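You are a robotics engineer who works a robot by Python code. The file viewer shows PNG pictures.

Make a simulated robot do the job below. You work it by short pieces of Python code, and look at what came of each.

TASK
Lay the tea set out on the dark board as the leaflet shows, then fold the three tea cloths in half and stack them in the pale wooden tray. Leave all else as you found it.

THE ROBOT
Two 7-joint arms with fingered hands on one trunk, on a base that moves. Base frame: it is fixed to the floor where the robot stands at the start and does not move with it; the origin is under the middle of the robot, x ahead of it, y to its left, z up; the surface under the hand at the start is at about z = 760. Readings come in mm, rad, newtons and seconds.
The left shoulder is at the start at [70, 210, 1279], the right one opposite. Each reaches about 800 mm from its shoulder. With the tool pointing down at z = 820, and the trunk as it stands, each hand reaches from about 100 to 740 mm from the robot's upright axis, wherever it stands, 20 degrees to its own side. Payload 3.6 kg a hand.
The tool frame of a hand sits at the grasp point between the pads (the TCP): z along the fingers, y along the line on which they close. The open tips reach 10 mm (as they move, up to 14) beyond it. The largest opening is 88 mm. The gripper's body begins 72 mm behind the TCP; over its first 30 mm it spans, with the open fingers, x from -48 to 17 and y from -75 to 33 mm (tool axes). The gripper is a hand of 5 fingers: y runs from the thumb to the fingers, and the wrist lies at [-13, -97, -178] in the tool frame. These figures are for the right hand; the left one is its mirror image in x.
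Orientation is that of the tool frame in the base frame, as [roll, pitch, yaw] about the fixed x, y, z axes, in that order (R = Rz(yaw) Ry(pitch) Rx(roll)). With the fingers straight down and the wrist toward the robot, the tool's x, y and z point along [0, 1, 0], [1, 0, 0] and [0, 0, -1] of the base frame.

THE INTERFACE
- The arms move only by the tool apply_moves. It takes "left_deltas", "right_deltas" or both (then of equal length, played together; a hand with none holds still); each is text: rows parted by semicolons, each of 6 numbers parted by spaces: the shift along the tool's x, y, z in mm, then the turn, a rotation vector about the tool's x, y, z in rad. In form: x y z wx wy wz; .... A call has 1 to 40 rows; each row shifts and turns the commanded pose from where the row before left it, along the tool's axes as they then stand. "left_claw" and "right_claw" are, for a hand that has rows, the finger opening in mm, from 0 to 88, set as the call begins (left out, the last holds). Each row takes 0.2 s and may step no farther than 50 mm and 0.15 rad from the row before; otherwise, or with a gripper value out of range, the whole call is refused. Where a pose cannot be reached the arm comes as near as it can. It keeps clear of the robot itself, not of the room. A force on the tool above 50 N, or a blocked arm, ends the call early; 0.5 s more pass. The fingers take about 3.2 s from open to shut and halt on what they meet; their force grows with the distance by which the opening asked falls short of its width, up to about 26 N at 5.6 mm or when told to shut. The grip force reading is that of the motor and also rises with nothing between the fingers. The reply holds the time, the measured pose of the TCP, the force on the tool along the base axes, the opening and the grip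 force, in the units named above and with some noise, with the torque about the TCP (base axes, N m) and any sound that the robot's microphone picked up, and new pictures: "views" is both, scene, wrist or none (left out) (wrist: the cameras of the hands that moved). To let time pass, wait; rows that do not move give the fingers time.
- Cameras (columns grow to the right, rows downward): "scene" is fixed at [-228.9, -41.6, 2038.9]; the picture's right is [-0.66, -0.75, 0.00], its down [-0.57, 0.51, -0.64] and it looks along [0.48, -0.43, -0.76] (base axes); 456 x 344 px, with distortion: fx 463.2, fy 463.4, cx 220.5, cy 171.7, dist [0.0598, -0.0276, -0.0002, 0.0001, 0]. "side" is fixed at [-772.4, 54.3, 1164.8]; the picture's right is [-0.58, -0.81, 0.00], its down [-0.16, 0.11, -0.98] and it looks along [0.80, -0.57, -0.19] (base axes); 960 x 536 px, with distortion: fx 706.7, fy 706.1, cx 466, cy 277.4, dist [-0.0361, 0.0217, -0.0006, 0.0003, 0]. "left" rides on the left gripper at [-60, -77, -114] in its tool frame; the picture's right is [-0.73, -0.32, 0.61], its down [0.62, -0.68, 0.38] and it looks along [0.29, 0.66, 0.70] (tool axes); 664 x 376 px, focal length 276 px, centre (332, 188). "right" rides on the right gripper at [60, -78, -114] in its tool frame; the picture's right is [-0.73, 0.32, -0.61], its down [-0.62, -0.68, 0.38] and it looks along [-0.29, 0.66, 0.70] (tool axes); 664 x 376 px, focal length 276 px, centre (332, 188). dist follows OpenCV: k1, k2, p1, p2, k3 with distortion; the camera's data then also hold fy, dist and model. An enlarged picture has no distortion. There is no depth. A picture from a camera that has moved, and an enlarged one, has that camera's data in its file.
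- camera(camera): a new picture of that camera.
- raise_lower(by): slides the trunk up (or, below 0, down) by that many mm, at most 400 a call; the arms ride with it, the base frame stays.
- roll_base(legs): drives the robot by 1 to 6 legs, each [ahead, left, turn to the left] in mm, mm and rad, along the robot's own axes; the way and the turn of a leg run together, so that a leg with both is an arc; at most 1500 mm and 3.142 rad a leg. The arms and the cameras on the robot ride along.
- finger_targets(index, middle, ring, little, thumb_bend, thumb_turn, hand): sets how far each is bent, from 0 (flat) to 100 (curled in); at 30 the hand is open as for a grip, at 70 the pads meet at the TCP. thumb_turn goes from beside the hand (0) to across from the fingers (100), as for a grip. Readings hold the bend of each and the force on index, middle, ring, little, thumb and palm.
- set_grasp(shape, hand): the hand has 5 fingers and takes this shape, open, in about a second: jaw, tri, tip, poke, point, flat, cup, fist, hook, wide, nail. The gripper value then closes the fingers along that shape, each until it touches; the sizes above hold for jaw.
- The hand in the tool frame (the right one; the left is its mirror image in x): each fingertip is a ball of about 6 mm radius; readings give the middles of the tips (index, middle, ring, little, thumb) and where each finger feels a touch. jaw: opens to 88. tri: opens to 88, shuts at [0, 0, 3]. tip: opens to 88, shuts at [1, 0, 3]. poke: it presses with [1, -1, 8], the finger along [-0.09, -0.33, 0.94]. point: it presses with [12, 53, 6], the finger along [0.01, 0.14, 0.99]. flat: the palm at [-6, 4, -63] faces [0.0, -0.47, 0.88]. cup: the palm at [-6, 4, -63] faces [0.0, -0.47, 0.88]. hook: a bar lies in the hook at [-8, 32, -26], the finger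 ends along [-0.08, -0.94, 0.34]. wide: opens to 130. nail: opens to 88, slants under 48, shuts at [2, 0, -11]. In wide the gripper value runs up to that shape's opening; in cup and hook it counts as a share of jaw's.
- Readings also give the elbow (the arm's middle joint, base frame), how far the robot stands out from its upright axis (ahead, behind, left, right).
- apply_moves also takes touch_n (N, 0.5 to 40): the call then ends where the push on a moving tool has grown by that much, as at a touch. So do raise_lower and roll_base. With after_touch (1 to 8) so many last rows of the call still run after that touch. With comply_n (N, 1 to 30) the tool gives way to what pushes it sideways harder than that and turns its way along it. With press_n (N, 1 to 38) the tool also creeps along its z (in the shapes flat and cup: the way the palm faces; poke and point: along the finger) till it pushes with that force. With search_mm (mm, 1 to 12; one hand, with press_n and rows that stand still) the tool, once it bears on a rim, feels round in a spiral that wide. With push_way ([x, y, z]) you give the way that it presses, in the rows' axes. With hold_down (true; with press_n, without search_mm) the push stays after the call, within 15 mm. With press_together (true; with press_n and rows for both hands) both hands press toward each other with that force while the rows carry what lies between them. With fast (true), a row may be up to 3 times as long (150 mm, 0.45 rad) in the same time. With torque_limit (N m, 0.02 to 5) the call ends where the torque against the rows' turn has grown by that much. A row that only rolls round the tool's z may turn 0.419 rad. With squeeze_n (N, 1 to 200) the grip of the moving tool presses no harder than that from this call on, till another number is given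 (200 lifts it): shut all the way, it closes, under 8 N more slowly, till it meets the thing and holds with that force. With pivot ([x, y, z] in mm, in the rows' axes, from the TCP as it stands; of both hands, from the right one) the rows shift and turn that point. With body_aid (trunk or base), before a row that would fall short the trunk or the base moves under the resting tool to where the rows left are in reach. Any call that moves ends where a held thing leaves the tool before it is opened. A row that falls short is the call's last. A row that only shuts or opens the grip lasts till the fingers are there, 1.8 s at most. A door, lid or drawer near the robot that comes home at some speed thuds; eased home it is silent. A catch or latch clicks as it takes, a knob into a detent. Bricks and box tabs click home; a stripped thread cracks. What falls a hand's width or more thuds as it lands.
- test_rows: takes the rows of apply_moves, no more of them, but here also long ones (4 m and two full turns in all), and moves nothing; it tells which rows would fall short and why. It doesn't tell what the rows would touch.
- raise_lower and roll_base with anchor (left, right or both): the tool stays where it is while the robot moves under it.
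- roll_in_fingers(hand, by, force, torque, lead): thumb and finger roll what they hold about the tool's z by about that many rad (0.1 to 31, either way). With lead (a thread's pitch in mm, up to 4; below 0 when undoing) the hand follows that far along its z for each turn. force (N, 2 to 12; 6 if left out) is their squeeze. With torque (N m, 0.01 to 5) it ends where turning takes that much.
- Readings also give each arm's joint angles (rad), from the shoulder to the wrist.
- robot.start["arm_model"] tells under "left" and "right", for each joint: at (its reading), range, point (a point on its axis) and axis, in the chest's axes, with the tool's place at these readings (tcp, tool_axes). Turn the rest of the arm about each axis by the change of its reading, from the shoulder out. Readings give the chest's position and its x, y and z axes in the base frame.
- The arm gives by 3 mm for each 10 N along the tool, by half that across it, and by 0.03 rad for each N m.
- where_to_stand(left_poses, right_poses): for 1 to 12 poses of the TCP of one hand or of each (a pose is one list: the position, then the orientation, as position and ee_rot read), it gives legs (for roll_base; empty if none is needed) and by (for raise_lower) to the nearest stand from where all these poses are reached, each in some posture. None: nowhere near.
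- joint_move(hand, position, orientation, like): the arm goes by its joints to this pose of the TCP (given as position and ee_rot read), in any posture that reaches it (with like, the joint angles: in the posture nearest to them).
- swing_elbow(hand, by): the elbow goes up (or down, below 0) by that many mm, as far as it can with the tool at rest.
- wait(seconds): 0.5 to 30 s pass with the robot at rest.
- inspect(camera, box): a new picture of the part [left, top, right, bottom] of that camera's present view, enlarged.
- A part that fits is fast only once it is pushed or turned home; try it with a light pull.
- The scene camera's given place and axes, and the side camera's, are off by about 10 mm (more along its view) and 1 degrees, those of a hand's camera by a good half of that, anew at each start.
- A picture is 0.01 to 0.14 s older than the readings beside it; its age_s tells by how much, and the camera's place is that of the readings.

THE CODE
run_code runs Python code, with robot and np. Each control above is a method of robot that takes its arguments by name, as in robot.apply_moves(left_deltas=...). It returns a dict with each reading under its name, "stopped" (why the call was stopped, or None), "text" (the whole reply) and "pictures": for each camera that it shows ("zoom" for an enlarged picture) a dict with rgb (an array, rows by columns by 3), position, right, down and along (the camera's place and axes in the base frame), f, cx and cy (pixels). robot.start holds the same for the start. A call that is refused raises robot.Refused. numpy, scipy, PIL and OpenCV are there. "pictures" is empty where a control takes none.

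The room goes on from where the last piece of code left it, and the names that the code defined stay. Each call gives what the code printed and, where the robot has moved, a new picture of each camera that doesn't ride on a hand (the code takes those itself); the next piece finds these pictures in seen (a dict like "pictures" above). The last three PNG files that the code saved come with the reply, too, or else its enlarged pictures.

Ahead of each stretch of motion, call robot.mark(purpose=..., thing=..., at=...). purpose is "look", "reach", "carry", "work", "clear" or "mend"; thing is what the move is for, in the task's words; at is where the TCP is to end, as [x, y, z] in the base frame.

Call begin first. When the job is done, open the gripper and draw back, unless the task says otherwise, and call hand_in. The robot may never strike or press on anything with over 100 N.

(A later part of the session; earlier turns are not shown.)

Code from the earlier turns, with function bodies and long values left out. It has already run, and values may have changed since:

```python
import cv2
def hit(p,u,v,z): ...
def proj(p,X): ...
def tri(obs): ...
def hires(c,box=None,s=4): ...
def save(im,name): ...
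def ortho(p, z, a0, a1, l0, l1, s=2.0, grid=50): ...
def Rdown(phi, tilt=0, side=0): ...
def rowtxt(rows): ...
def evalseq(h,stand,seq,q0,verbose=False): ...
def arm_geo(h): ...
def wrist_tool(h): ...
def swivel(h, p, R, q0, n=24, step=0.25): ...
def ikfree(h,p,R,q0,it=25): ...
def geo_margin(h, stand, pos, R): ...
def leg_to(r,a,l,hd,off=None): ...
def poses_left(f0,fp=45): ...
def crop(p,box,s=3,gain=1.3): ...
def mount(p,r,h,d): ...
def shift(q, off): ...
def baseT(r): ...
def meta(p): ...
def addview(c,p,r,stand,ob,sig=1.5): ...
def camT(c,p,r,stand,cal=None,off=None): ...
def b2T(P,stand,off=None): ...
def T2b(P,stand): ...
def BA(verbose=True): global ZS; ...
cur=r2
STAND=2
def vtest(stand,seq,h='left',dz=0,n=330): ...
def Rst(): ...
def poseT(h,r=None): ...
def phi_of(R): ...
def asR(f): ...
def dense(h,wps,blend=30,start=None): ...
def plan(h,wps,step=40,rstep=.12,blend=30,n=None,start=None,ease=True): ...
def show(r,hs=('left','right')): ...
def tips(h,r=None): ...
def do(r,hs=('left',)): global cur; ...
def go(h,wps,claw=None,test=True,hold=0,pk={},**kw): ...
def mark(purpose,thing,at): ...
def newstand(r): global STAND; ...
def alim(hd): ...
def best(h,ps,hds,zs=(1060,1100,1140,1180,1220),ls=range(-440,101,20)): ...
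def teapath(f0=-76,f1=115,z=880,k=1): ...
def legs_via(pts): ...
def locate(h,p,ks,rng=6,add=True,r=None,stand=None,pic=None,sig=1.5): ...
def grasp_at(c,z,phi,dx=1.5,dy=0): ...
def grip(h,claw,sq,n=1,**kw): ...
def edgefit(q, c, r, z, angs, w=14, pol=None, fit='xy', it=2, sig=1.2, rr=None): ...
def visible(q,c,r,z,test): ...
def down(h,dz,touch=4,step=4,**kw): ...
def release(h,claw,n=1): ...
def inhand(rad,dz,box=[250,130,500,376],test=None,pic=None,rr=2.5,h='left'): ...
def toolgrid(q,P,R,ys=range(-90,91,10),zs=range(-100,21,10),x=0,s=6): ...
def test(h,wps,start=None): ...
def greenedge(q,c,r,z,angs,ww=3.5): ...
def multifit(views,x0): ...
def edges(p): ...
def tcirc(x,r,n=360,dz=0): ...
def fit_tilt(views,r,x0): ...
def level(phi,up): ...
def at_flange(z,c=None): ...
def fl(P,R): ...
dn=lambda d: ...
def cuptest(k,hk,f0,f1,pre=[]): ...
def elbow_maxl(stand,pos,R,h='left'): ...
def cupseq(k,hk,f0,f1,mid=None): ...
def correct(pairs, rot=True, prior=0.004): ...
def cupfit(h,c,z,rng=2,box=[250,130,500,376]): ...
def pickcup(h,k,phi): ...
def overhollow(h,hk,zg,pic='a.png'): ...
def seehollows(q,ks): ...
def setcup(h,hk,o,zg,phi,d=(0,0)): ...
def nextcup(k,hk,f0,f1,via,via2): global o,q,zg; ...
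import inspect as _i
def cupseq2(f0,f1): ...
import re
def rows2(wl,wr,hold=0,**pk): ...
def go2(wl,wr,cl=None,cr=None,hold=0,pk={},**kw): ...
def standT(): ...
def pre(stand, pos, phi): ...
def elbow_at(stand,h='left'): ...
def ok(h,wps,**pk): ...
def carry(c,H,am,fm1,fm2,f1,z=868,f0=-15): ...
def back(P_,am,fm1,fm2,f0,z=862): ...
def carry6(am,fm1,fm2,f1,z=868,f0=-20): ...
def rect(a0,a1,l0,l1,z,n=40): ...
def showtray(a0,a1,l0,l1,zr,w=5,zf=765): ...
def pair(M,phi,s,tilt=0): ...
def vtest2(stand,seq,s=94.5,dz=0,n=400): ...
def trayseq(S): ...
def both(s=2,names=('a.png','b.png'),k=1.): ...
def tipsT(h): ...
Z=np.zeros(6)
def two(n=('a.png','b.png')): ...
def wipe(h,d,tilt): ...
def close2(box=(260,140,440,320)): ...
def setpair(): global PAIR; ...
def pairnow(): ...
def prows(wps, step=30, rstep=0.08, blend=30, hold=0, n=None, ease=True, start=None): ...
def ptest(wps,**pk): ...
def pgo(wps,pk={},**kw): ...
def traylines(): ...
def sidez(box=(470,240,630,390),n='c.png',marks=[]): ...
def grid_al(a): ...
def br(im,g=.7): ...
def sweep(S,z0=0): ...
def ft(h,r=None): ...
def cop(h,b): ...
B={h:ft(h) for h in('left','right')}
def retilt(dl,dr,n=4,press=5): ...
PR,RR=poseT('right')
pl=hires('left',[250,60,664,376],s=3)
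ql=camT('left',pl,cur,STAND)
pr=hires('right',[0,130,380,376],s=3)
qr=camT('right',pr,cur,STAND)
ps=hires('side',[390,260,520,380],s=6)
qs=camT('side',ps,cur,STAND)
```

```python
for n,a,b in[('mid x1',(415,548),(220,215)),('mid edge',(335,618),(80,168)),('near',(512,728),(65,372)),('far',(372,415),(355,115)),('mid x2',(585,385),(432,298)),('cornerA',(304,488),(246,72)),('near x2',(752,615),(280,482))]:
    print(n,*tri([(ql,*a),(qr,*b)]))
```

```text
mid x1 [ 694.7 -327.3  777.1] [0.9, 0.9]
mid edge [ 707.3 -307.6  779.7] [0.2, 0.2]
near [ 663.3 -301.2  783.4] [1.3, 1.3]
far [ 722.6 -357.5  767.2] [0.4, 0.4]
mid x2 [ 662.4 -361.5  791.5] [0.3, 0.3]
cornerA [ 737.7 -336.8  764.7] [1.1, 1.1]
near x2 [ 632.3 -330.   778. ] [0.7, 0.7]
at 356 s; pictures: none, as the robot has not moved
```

```python
Rl=Rdown(-40,.2)
go('left',[((690,-329,800),Rl),((690,-329,774.5),Rl)],hold=7,pk=dict(step=10,blend=6,ease=False),press_n=5)
print(tipsT('left')[[0,4]],cop('left',B['left']))
pl=hires('left',[250,100,560,376],s=3); ql=camT('left',pl,cur,STAND); save(br(pl['rgb'],.6),'a.png'); save(br(ortho(ql,765,620,770,-400,-260,s=5)),'b.png')
```

```text
t 359.2 stopped None base [ 411.7 -102.7] -55.8 chest z 1381.4
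  left [ 689.2 -330.5  771.8] phi -40.0 z [0.001, -0.007] F [-2.2 -0.6  4.3] w 39.8 gf 0.0 ff [0.1, 0.0, 0.1, 0.1, 0.1, 0.1] elbow [ 617.6    6.7 1078. ] q [-0.23, 0.12, -0.55, 1.48, -0.66, -0.86, 1.2]
  > left_mean force: [-0.38, 0.89, 8.36]
  > right_mean force: [-0.19, -0.21, -0.08]
  > left joints allow a turn about the tool's z of: [4.014, -0.524]
[[ 709.9 -347.9  768.3]
 [ 668.4 -313.   768.4]] (np.float64(4.8), np.float64(36.9), np.float64(0.3))
at 359 s; pictures: scene, side, a.png, b.png
```

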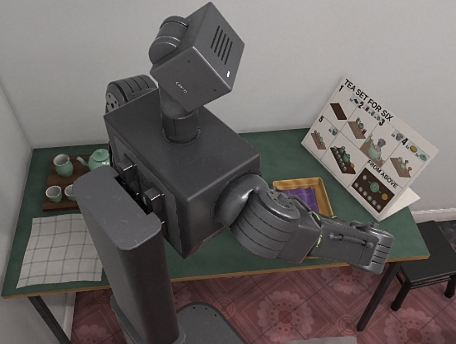

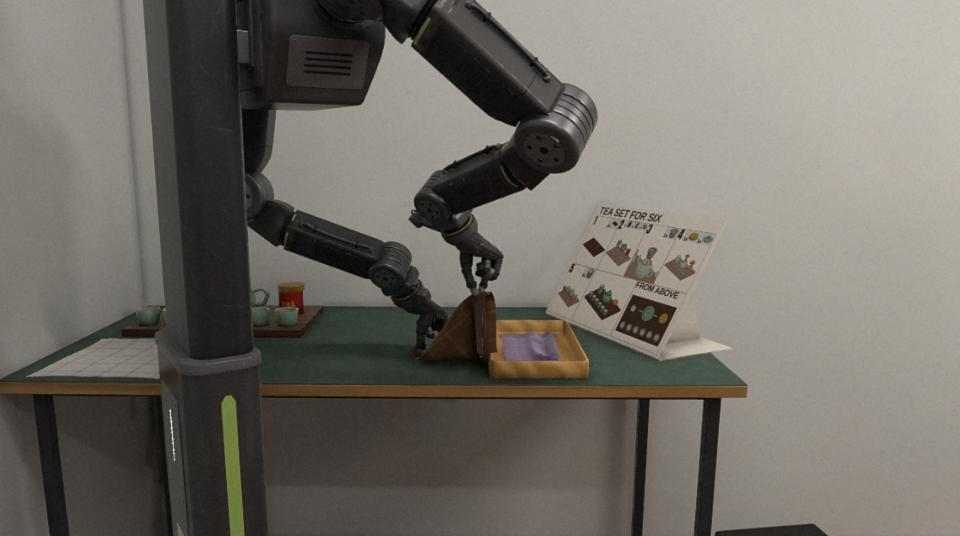

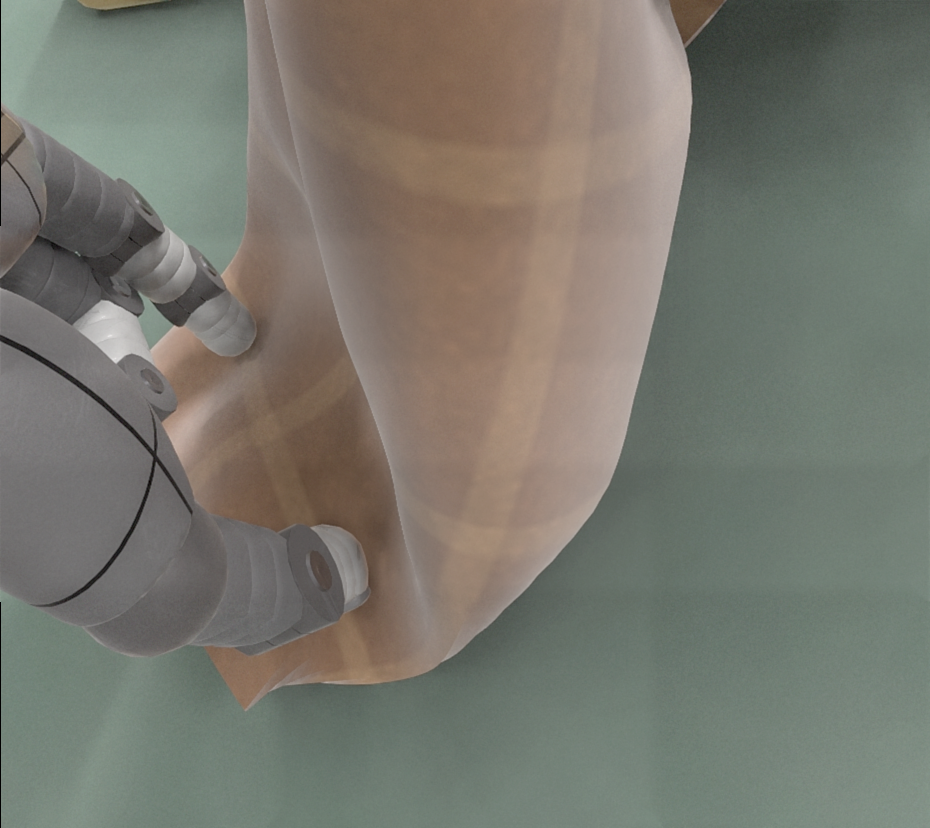

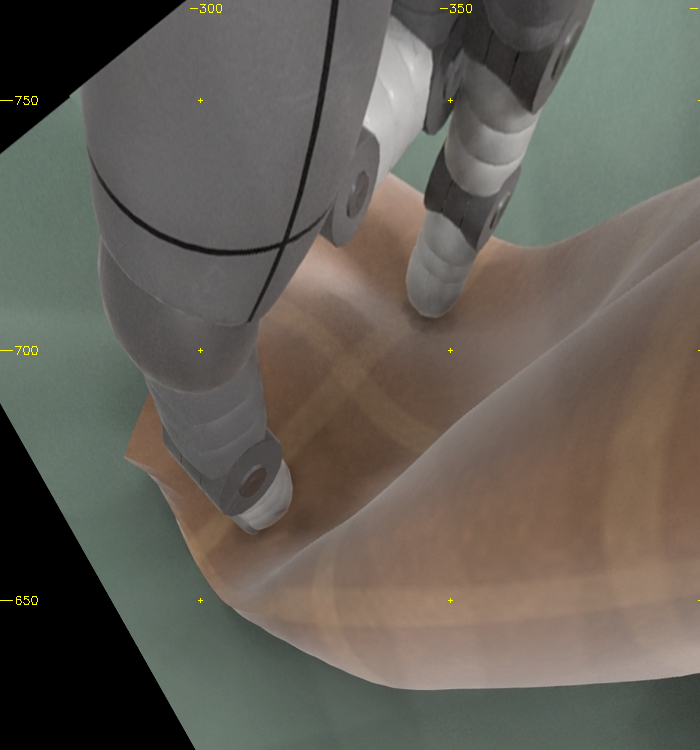

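```python
do(robot.apply_moves(left_deltas=rowtxt([np.array([0,0,0,-np.radians(1.2),0,0])]+[Z]*4),press_n=5)); print(cop('left',B['left']))
do(robot.apply_moves(left_deltas=rowtxt([Z]*6),left_claw=0,press_n=5,squeeze_n=7.5))
print(tips('left')[[0,4]])
pl=hires('left',[250,100,560,376],s=3); ql=camT('left',pl,cur,STAND); save(br(pl['rgb'],.6),'a.png')
pr=hires('right',[0,130,380,376],s=2); save(br(pr['rgb'],.55),'b.png')
```

```text
t 360.6 stopped None base [ 411.8 -102.6] -55.8 chest z 1381.4
  left [ 689.4 -330.6  771.8] phi -39.9 z [0.015, -0.018] F [0.5 0.4 6. ] w 40.7 gf 0.0 ff [0.1, 0.0, 0.1, 0.0, 0.0, 0.0] elbow [ 616.2    6.9 1078. ] q [-0.24, 0.12, -0.55, 1.48, -0.7, -0.85, 1.22]
  > left_mean force: [-0.6, 0.71, 4.99]
  > right_mean force: [-0.26, -0.01, 0.36]
  > left joints allow a turn about the tool's z of: [1.92, -0.524]
(np.float64(6.5), np.float64(-42.6), np.float64(1.8))
t 363.8 stopped None base [ 411.7 -102.7] -55.8 chest z 1381.4
  left [ 689.2 -330.3  772.3] phi -40.0 z [0.015, -0.017] F [-3.4  1.3  6.2] w 0.0 gf 7.4 ff [0.0, 0.0, 0.0, 0.1, 0.1, 0.0] elbow [ 615.5    7.7 1078. ] q [-0.24, 0.12, -0.55, 1.48, -0.7, -0.85, 1.22]
  > left_mean force: [-0.78, 1.96, 5.03]
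  > right_mean force: [-0.27, -0.19, 0.14]
  > left joints allow a turn about the tool's z of: [1.92, -0.524]
[[ -3.2  -2.1   1.2]
 [ -0.6 -16.    3.2]]
at 364 s; pictures: scene, side, a.png, b.png
```

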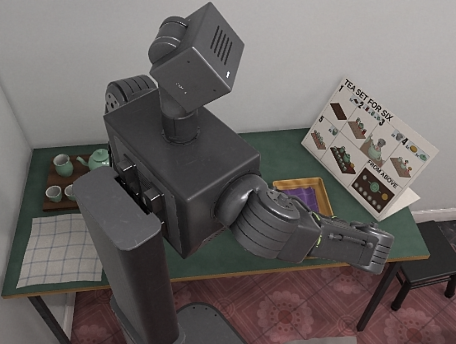

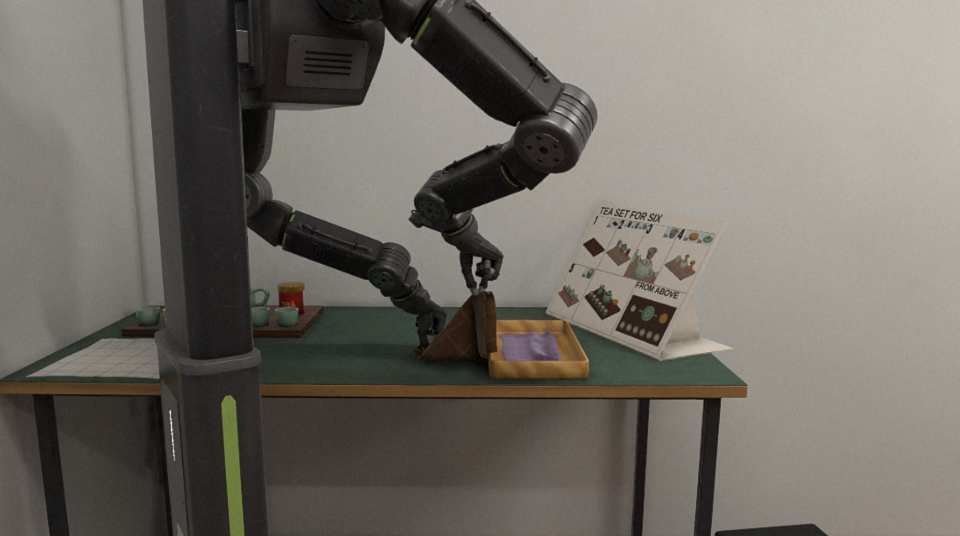

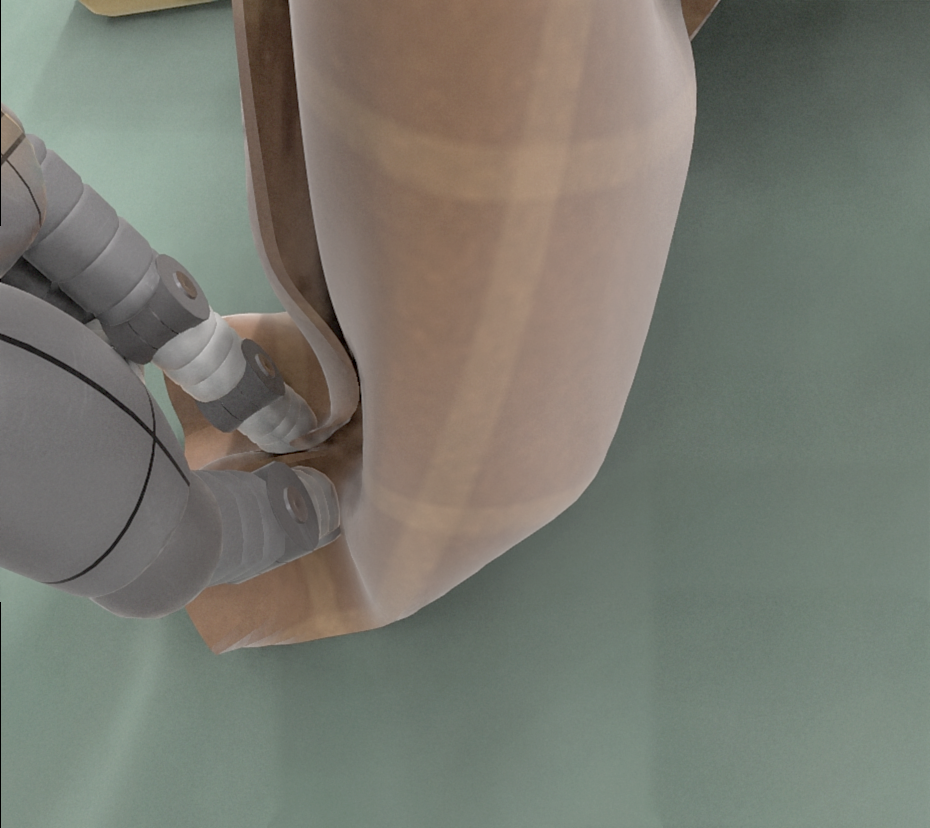

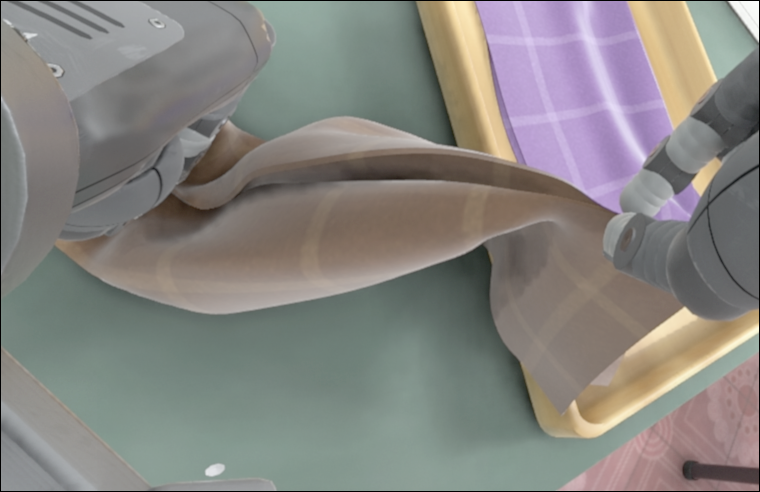

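```python
PR,RR=poseT('right'); PL,RL=poseT('left')
def rel(hz,dz,hd,zr): return np.array([PR[0]+hz*np.cos(np.radians(hd)),PR[1]+hz*np.sin(np.radians(hd)),zr+dz])
wl=[(PL+[0,0,14],RL),(rel(135,-100,46.5,910),Rdown(-42,.5)),(rel(165,-58,44,917),Rdown(-45,.5)),(rel(182,-18,41,924),Rdown(-49,.5)),(rel(185,0,40,928),Rdown(-50,.5))]
go2(wl,[(np.r_[PR[:2],928],RR)],pk=dict(step=11,blend=12))
print(tips('left')[[0,4]],tips('right')[[0,4]])
ps=hires('side',[390,250,520,370],s=6); qs=camT('side',ps,cur,STAND); save(cv2.resize(br(ps['rgb'],.6),None,fx=1.3,fy=1.3,interpolation=cv2.INTER_CUBIC),'c.png')
ql,qr=two()
```

```text
t 368.0 stopped None base [ 411.8 -102.6] -55.8 chest z 1381.8
  left [ 751.5 -298.2  926. ] phi -49.9 z [0.006, -0.004] F [-2.2  1.2 -1.9] w 0.0 gf 7.5 ff [0.1, 0.1, 0.1, 0.1, 0.0, 0.0] elbow [ 707.8   78.1 1112. ] q [-0.3, 0.51, -0.48, 2.16, -0.2, -1.18, 0.84]
  right [ 609.2 -418.   927. ] phi -50.0 z [0.006, -0.002] F [0.8 0.4 0.2] w 7.8 gf 8.1 ff [0.1, 0.1, 0.0, 0.0, 0.0, 0.1] elbow [ 316.4 -522.2 1197. ] q [0.91, 0.42, -1.88, 1.94, 0.11, -1.4, 1.76]
  > left joints allow a turn about the tool's z of: [5.061, -0.698]
  > right joints allow a turn about the tool's z of: [0.0, -1.571]
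[[ -3.7  -2.1   2.1]
 [ -0.5 -14.9   3.2]] [[ 0.8  6.   2. ]
 [ 0.  -6.6  0.8]]
at 369 s; pictures: scene, side, c.png, a.png, b.png
```

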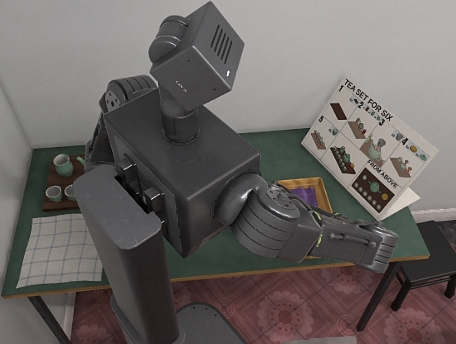

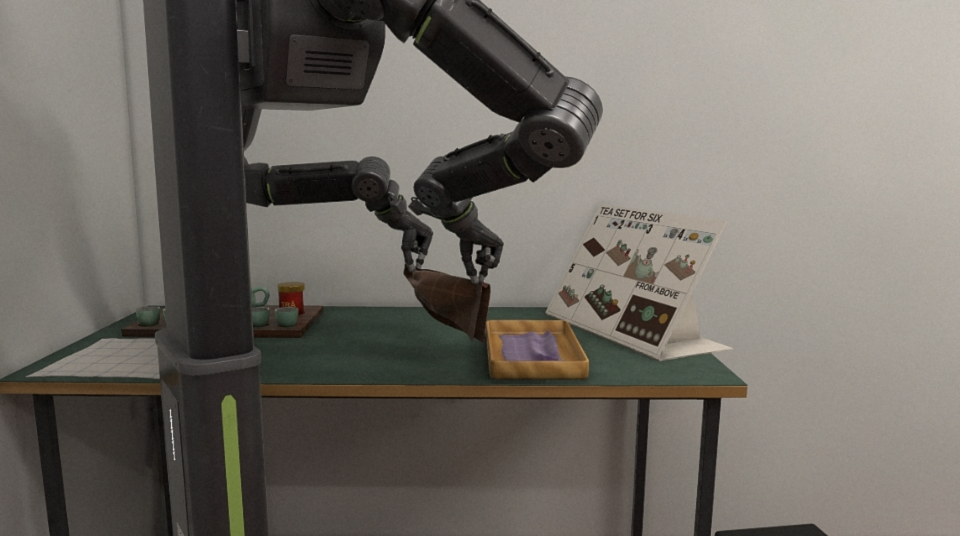

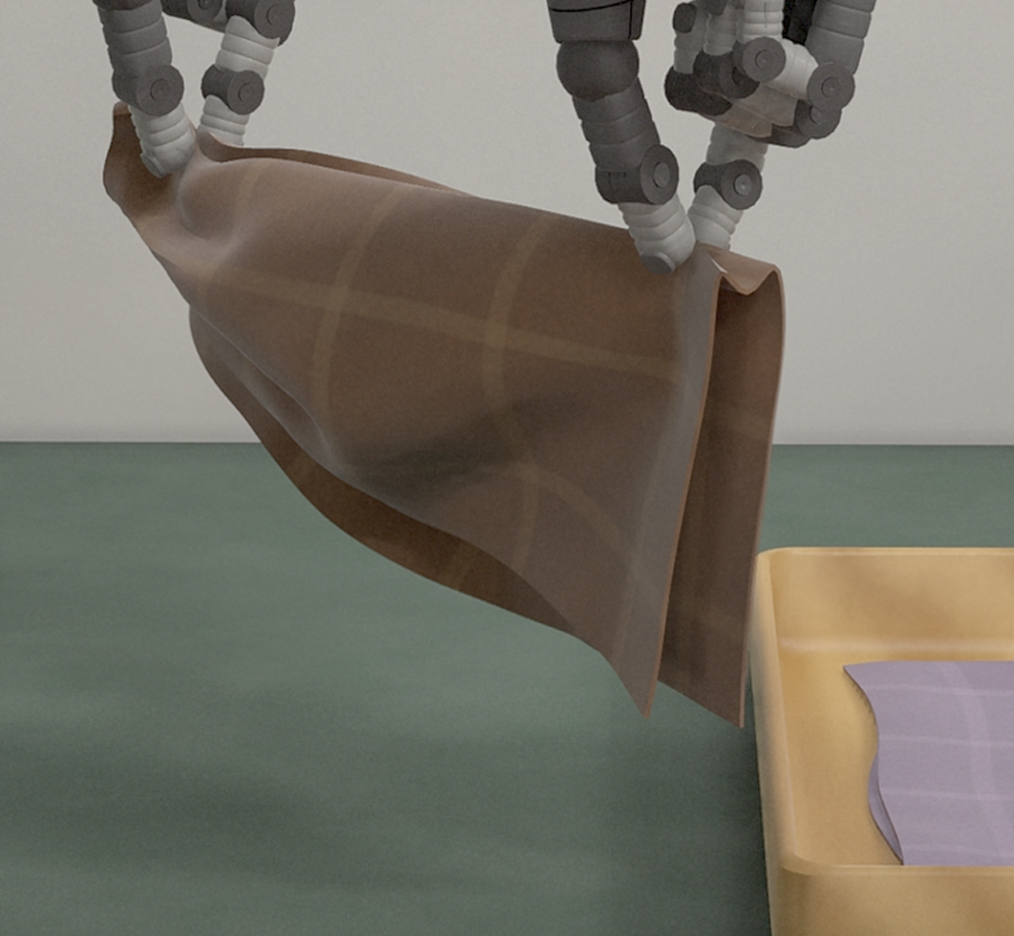

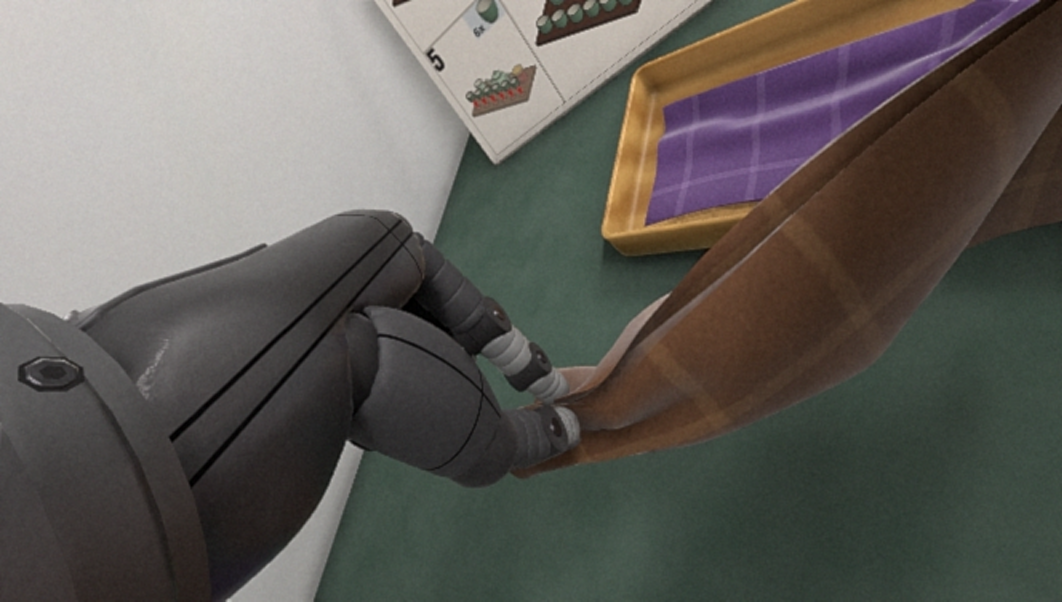

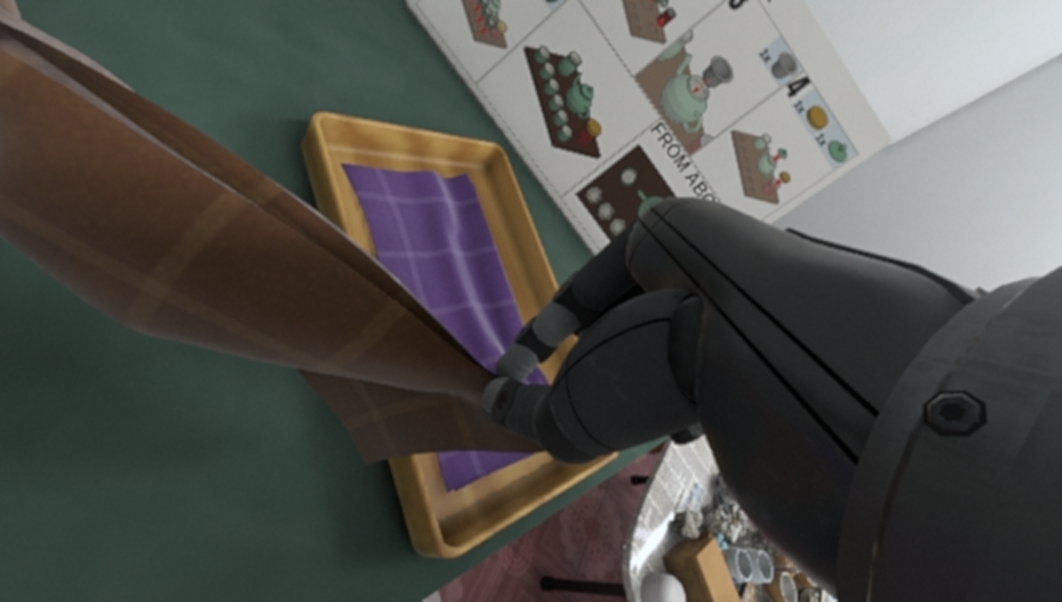

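```python
PR0,RR0=poseT('right'); PL0,RL0=poseT('left')
def steep(C,ph,ang,sl,sr,tr=0,d=186,n=6,rev=False):
    # from the present level pair to a steep one; C is the right TCP
    wl=[];wr=[]
    for t in np.linspace(0,1,n+1)[1:]:
        c=PR0+(np.array(C)-PR0)*np.array([t,t,t**.8]); f=-50+(ph+50)*t; a=np.radians(ang*t)
        u=np.array([-np.sin(np.radians(f)),np.cos(np.radians(f)),0])
        wl.append((c+d*(np.cos(a)*u-[0,0,np.sin(a)]),Rdown(f,.5,sl*t))); wr.append((c,Rdown(f,.5+tr*t,sr*t)))
    return wl,wr
def ok2(wl,wr,**pk):
    a=rows2(wl,wr,**pk); t=robot.test_rows(**a)['text']
    if t.startswith('every'): return 'OK %d'%(a['left_deltas'].count(';')+1)
    return ' || '.join(ln[:1]+' '+(re.search(r'\((row \d+: [^;(]*)',ln).group(1) if re.search(r'\((row \d+: [^;(]*)',ln) else ln[:80]) for ln in t.split('\n') if 'fall short' in ln)
for C in[(660,-410,1032),(700,-400,1032),(740,-390,1032)]:
  for ph in(-40,-20,0):
    print(C,ph,[ok2(*steep(C,ph,65,-35,sr),step=14,rstep=.07,blend=5) for sr in(0,-20)])
```

```text
(660, -410, 1032) -40 ['OK 11', 'OK 11']
(660, -410, 1032) -20 ['OK 14', 'OK 14']
(660, -410, 1032) 0 ['OK 17', 'OK 17']
(700, -400, 1032) -40 ['OK 12', 'OK 12']
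(700, -400, 1032) -20 ['OK 14', 'OK 14']
(700, -400, 1032) 0 ['OK 17', 'OK 17']
(740, -390, 1032) -40 ['OK 14', 'OK 14']
(740, -390, 1032) -20 ['OK 14', 'OK 14']
(740, -390, 1032) 0 ['OK 17', 'OK 17']
at 369 s; pictures: scene, side
```

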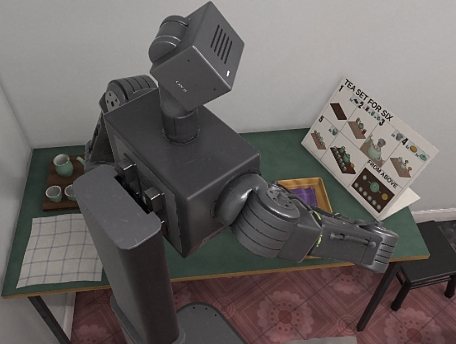

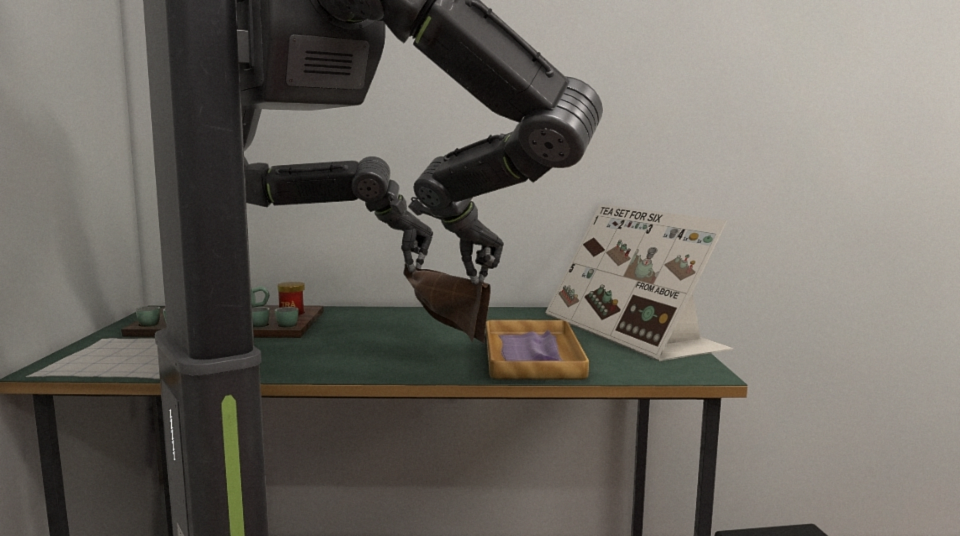

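```python
wl,wr=steep((660,-385,1036),-35,65,-35,-15)
print(ok2(wl,wr,step=11,rstep=.05,blend=5))
go2(wl,wr,pk=dict(step=11,rstep=.05,blend=5))
print(tips('left')[[0,4]],tips('right')[[0,4]])
def sidebig(box,k=1.2,n='c.png',g=.6):
    ps=hires('side',list(box),s=6); save(cv2.resize(br(ps['rgb'],g),None,fx=k,fy=k,interpolation=cv2.INTER_CUBIC),n); return camT('side',ps,cur,STAND)
qs=sidebig((385,200,515,365),1.1)
ql,qr=two()
```

```text
OK 15
t 372.9 stopped None base [ 411.8 -102.6] -55.8 chest z 1380.9
  left [ 705.8 -320.7  867.5] phi -34.5 z [-0.318, -0.48] F [-1.1  1.7 -2.3] w 0.0 gf 7.1 ff [0.0, 0.0, 0.1, 0.0, 0.0, 0.0] elbow [ 634.4   97.8 1108. ] q [-0.49, 0.32, -0.33, 1.87, -0.14, -0.46, 1.17]
  right [ 660.4 -384.1 1036.3] phi -34.9 z [-0.14, -0.218] F [-0.7  0.6 -1.3] w 7.6 gf 7.9 ff [0.0, 0.0, 0.0, 0.0, 0.0, 0.0] elbow [ 482.8 -506.7 1383. ] q [1.63, -0.07, -2.22, 2.03, 0.72, -1.41, 1.94]
  > left joints allow a turn about the tool's z of: [5.236, -0.873]
  > right joints allow a turn about the tool's z of: [0.349, -1.222]
[[ -3.7  -2.1   2.1]
 [  1.2 -15.3   3.3]] [[ 0.8  6.   2. ]
 [ 0.  -6.6  0.8]]
at 374 s; pictures: scene, side, c.png, a.png, b.png
```

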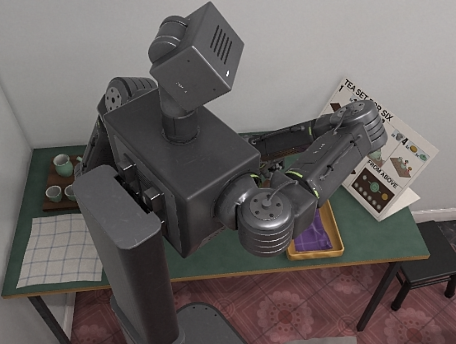

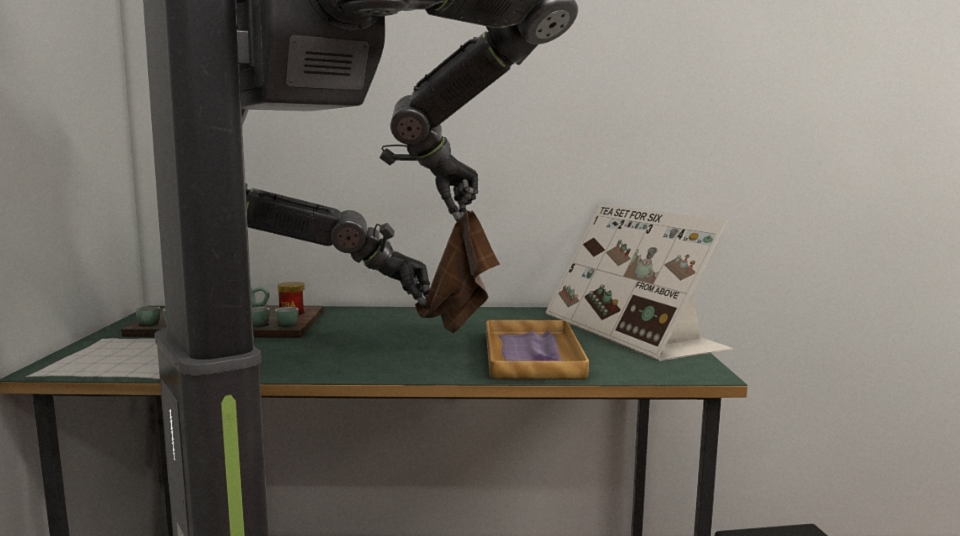

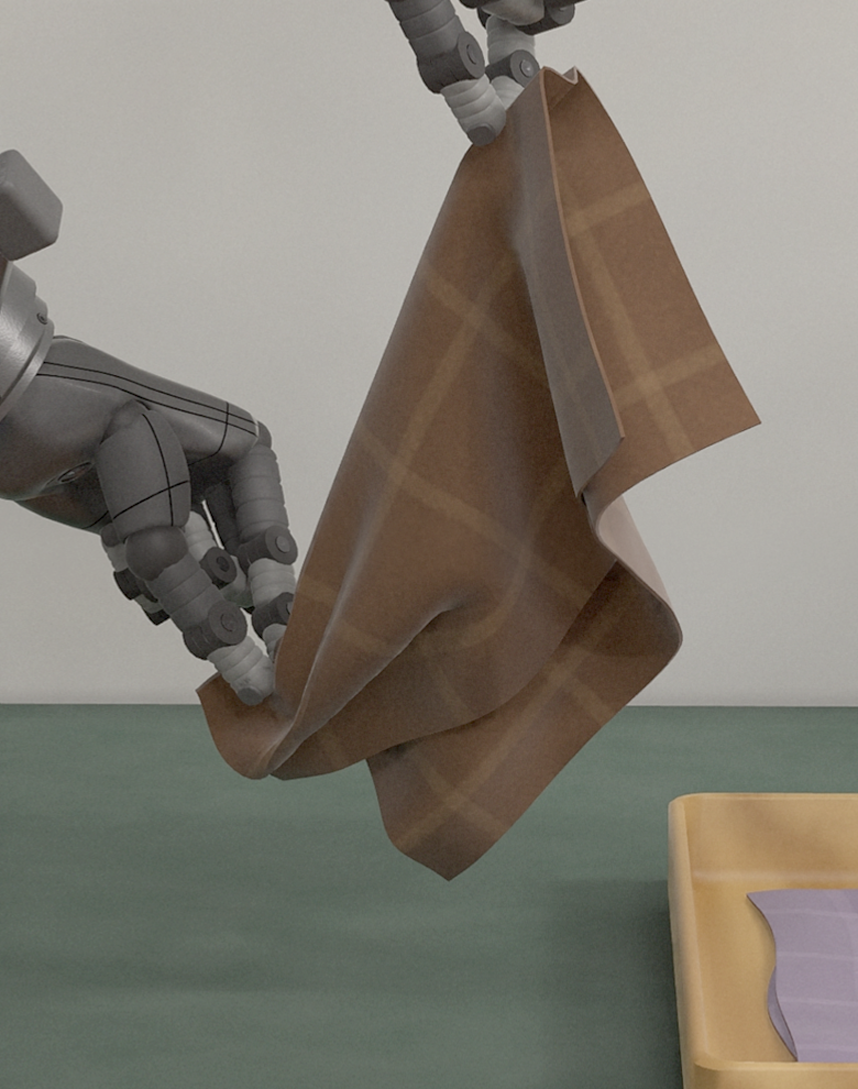

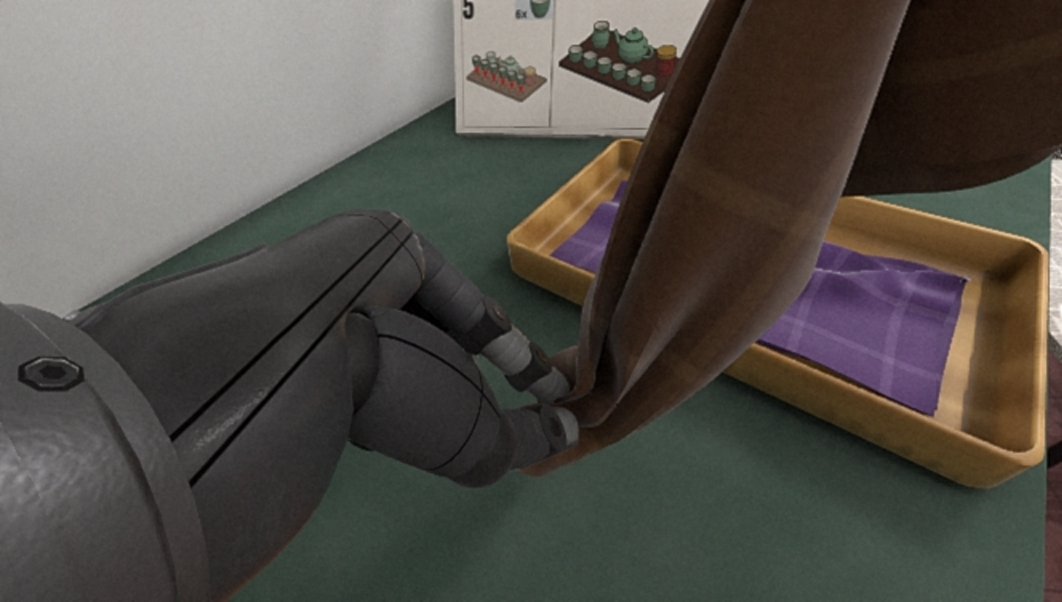

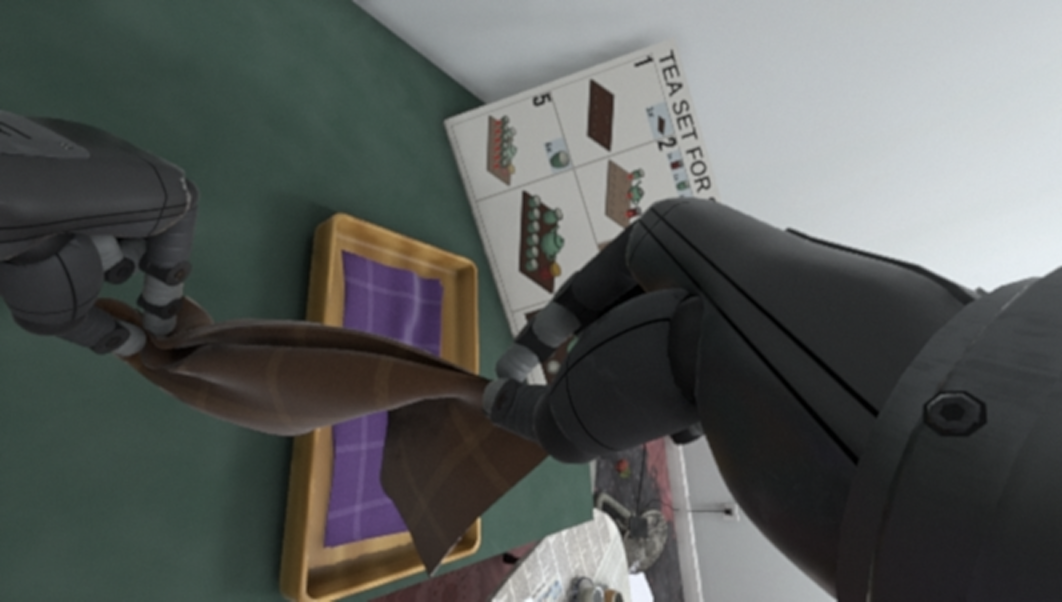

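```python
do(robot.apply_moves(left_deltas=rowtxt([Z]*4),left_claw=70))
qs=sidebig((385,200,515,365),1.1)
pl=hires('left',[250,0,664,376],s=2.5); ql=camT('left',pl,cur,STAND); pr=hires('right',[0,130,380,376],s=3); qr=camT('right',pr,cur,STAND)
save(br(pl['rgb'],.55),'a.png'); save(br(pr['rgb'],.5),'b.png')
```

```text
t 375.3 stopped None base [ 411.8 -102.6] -55.8 chest z 1380.9
  left [ 705.8 -320.7  867.2] phi -34.5 z [-0.318, -0.48] F [-1.1  0.8 -2.5] w 70.8 gf 0.1 ff [0.0, 0.0, 0.0, 0.0, 0.0, 0.0] elbow [ 634.4   97.8 1108. ] q [-0.48, 0.32, -0.33, 1.87, -0.14, -0.46, 1.17]
  > left_mean force: [-0.07, 1.52, -2.51]
  > right_mean force: [-0.04, 1.14, -0.45]
  > left joints allow a turn about the tool's z of: [5.236, -0.873]
at 379 s; pictures: scene, side, c.png, a.png, b.png
```

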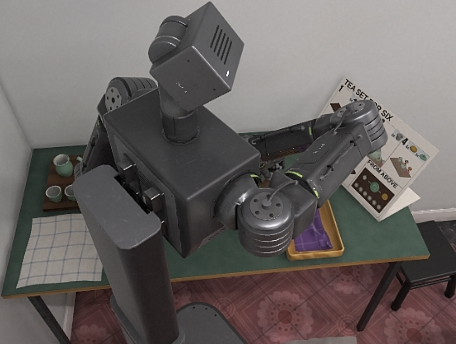

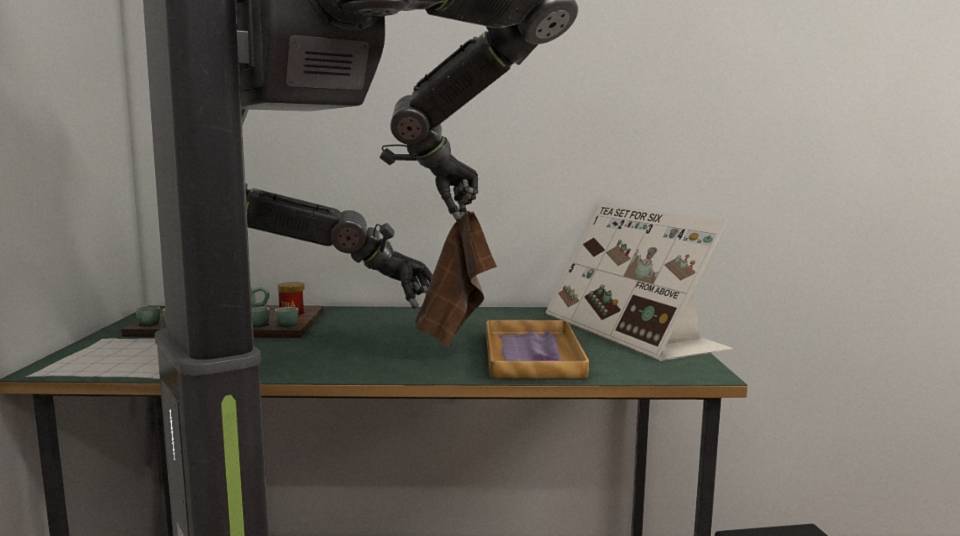

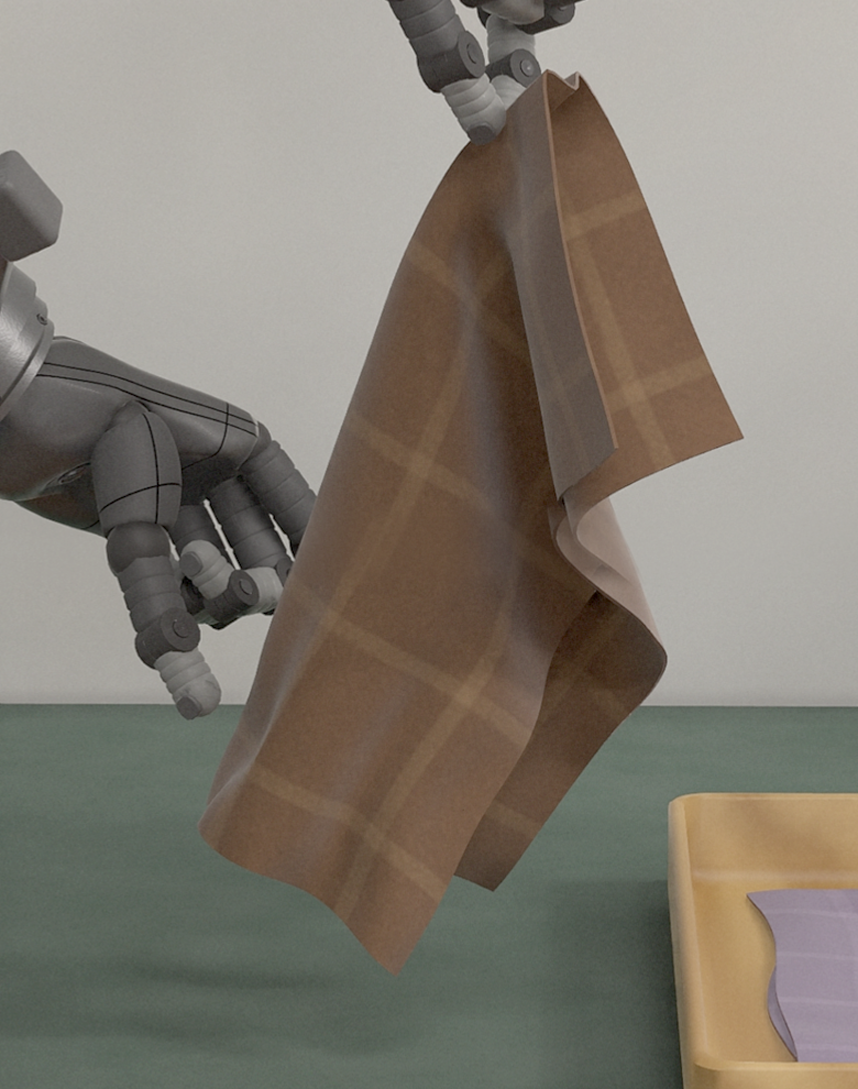

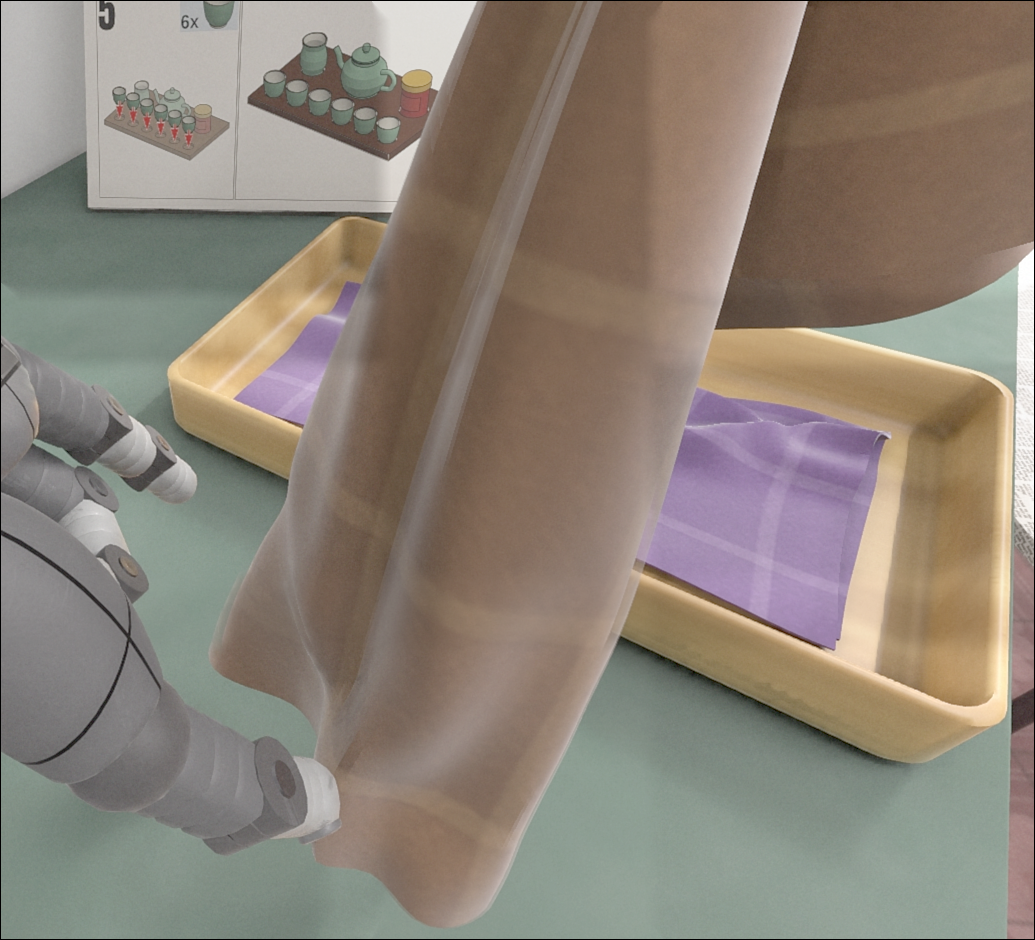

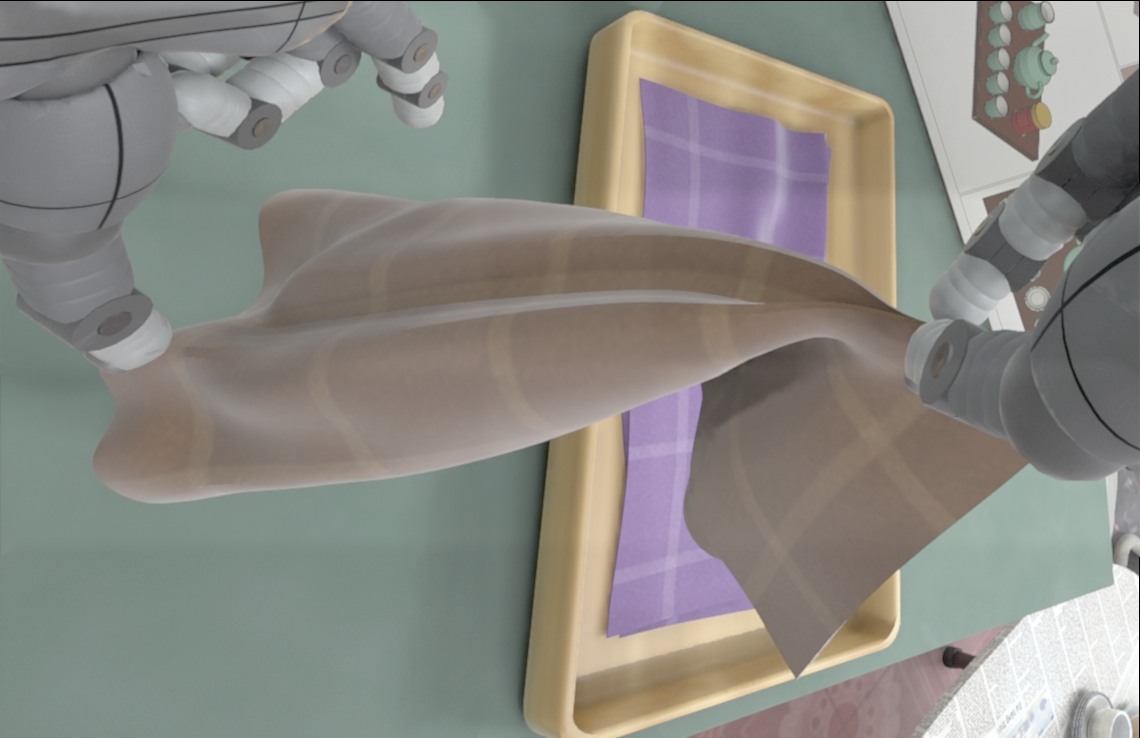

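```python
X={}
for n,a,b in[('1 crest',(345,785),(178,352)),('1 near',(503,838),(200,485)),('2 near start',(408,592),(318,347)),('2 far start',(388,537),(378,305)),('2 near sh',(592,630),(375,465)),('2 far sh',(320,490),(384,255)),('3 near start',(505,283),(498,320)),('3 far',(475,232),(557,275)),('edge near',(440,926),(95,460)),('edge far',(210,660),(262,212)),('edge mid',(318,745),(245,315))]:
    x,e=tri([(ql,*a),(qr,*b)]); X[n]=x; PL,RL=poseT('left'); print(n,x,e,'tool',RL.T@(x-PL))
print(tri([(ql,503,838),(qr,200,485),(qs,256/1.1,770/1.1)]))
```

```text
1 crest [ 670.4 -311.6  837.9] [0.7, 0.7] tool [  6.4 -34.7  30.8]
1 near [ 638.4 -321.   837.7] [0.1, 0.1] tool [-14.8 -55.7  45.7]
2 near start [ 668.6 -325.7  896.8] [1.1, 1.1] tool [-37.8 -27.4 -10. ]
2 far start [ 678.4 -336.9  893.2] [0.2, 0.2] tool [-38.7 -13.1  -4.8]
2 near sh [ 641.7 -344.   884.4] [0.4, 0.4] tool [-55.6 -39.5  17.4]
2 far sh [ 689.9 -333.4  902.6] [1.3, 1.3] tool [-36.3  -5.5 -17.8]
3 near start [ 670.3 -343.3  945.8] [1.1, 1.1] tool [-76.9 -15.5 -42.2]
3 far [ 679.9 -354.7  945.3] [0.0, 0.0] tool [-79.8  -1.2 -39.3]
edge near [ 643.9 -301.   833.9] [2.1, 2.1] tool [  3.3 -62.6  37.4]
edge far [ 711.9 -321.7  833.8] [1.9, 1.9] tool [21.5  5.2 25.8]
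edge mid [ 686.  -330.4  797.1] [0.3, 0.3] tool [ 24.6 -11.7  68.3]
(array([ 639. , -317.3,  849.8]), [1.0, 1.6, 0.7])
at 379 s; pictures: none, as the robot has not moved
```

```python
S=lambda u,v:(qs,u/1.1,v/1.1)
for n,ob in[('2xnear',[(ql,592,630),(qr,375,465),S(330,625)]),('3xnear',[(ql,685,325),(qr,535,425),S(420,465)]),('1xnear',[(ql,503,838),(qr,200,485),S(262,775)]),('2 crest',[(ql,408,592),(qr,318,347),S(285,587)]),('3 crest',[(ql,505,283),(qr,498,320),S(352,415)]),('1 crest',[(ql,345,785),(qr,178,352),S(240,735)])]:
    x,e=tri(ob); print(n,x,e,'tool',RL.T@(x-PL))
print(ql['position'],qr['position'])
# both hand views seen along the fold: slices across it
c1=np.array([672,-314,845.]); c3=np.array([674,-347,945.])
pts=[c1,c3,PL]+[PL+RL@t for t in tips('left')[[0,4]]]
def dr(q,pts,g=.55):
    im=br(q['rgb'],g).copy()
    for i,u in enumerate(proj(q,np.array(pts))): cv2.circle(im,(int(u[0]),int(u[1])),5,(255,0,255),1); cv2.putText(im,str(i),(int(u[0])+6,int(u[1])),0,.5,(255,0,255),1)
    return im
save(dr(ql,pts),'a.png'); save(dr(qr,pts),'b.png'); save(dr(qs,pts),'c.png')
```

```text
2xnear [ 642.  -339.4  891.7] [1.0, 2.3, 1.7] tool [-56.6 -41.7   9.2]
3xnear [ 649.5 -360.8  935.4] [1.0, 3.1, 2.6] tool [-92.5 -22.9 -18.7]
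1xnear [ 638.9 -318.2  848.1] [1.2, 1.0, 0.3] tool [-18.7 -56.7  35.6]
2 crest [ 668.4 -324.7  897.6] [1.1, 1.4, 1.3] tool [-37.7 -28.2 -11.1]
3 crest [ 670.2 -342.8  946.8] [1.2, 1.1, 0.6] tool [-77.2 -15.9 -43.2]
1 crest [ 669.1 -308.9  852.4] [2.1, 1.0, 1.3] tool [ -0.8 -37.2  18.1]
[ 652.  -258.9  998.1] [ 644.6 -269.9 1133.2]
at 379 s; pictures: a.png, b.png, c.png
```

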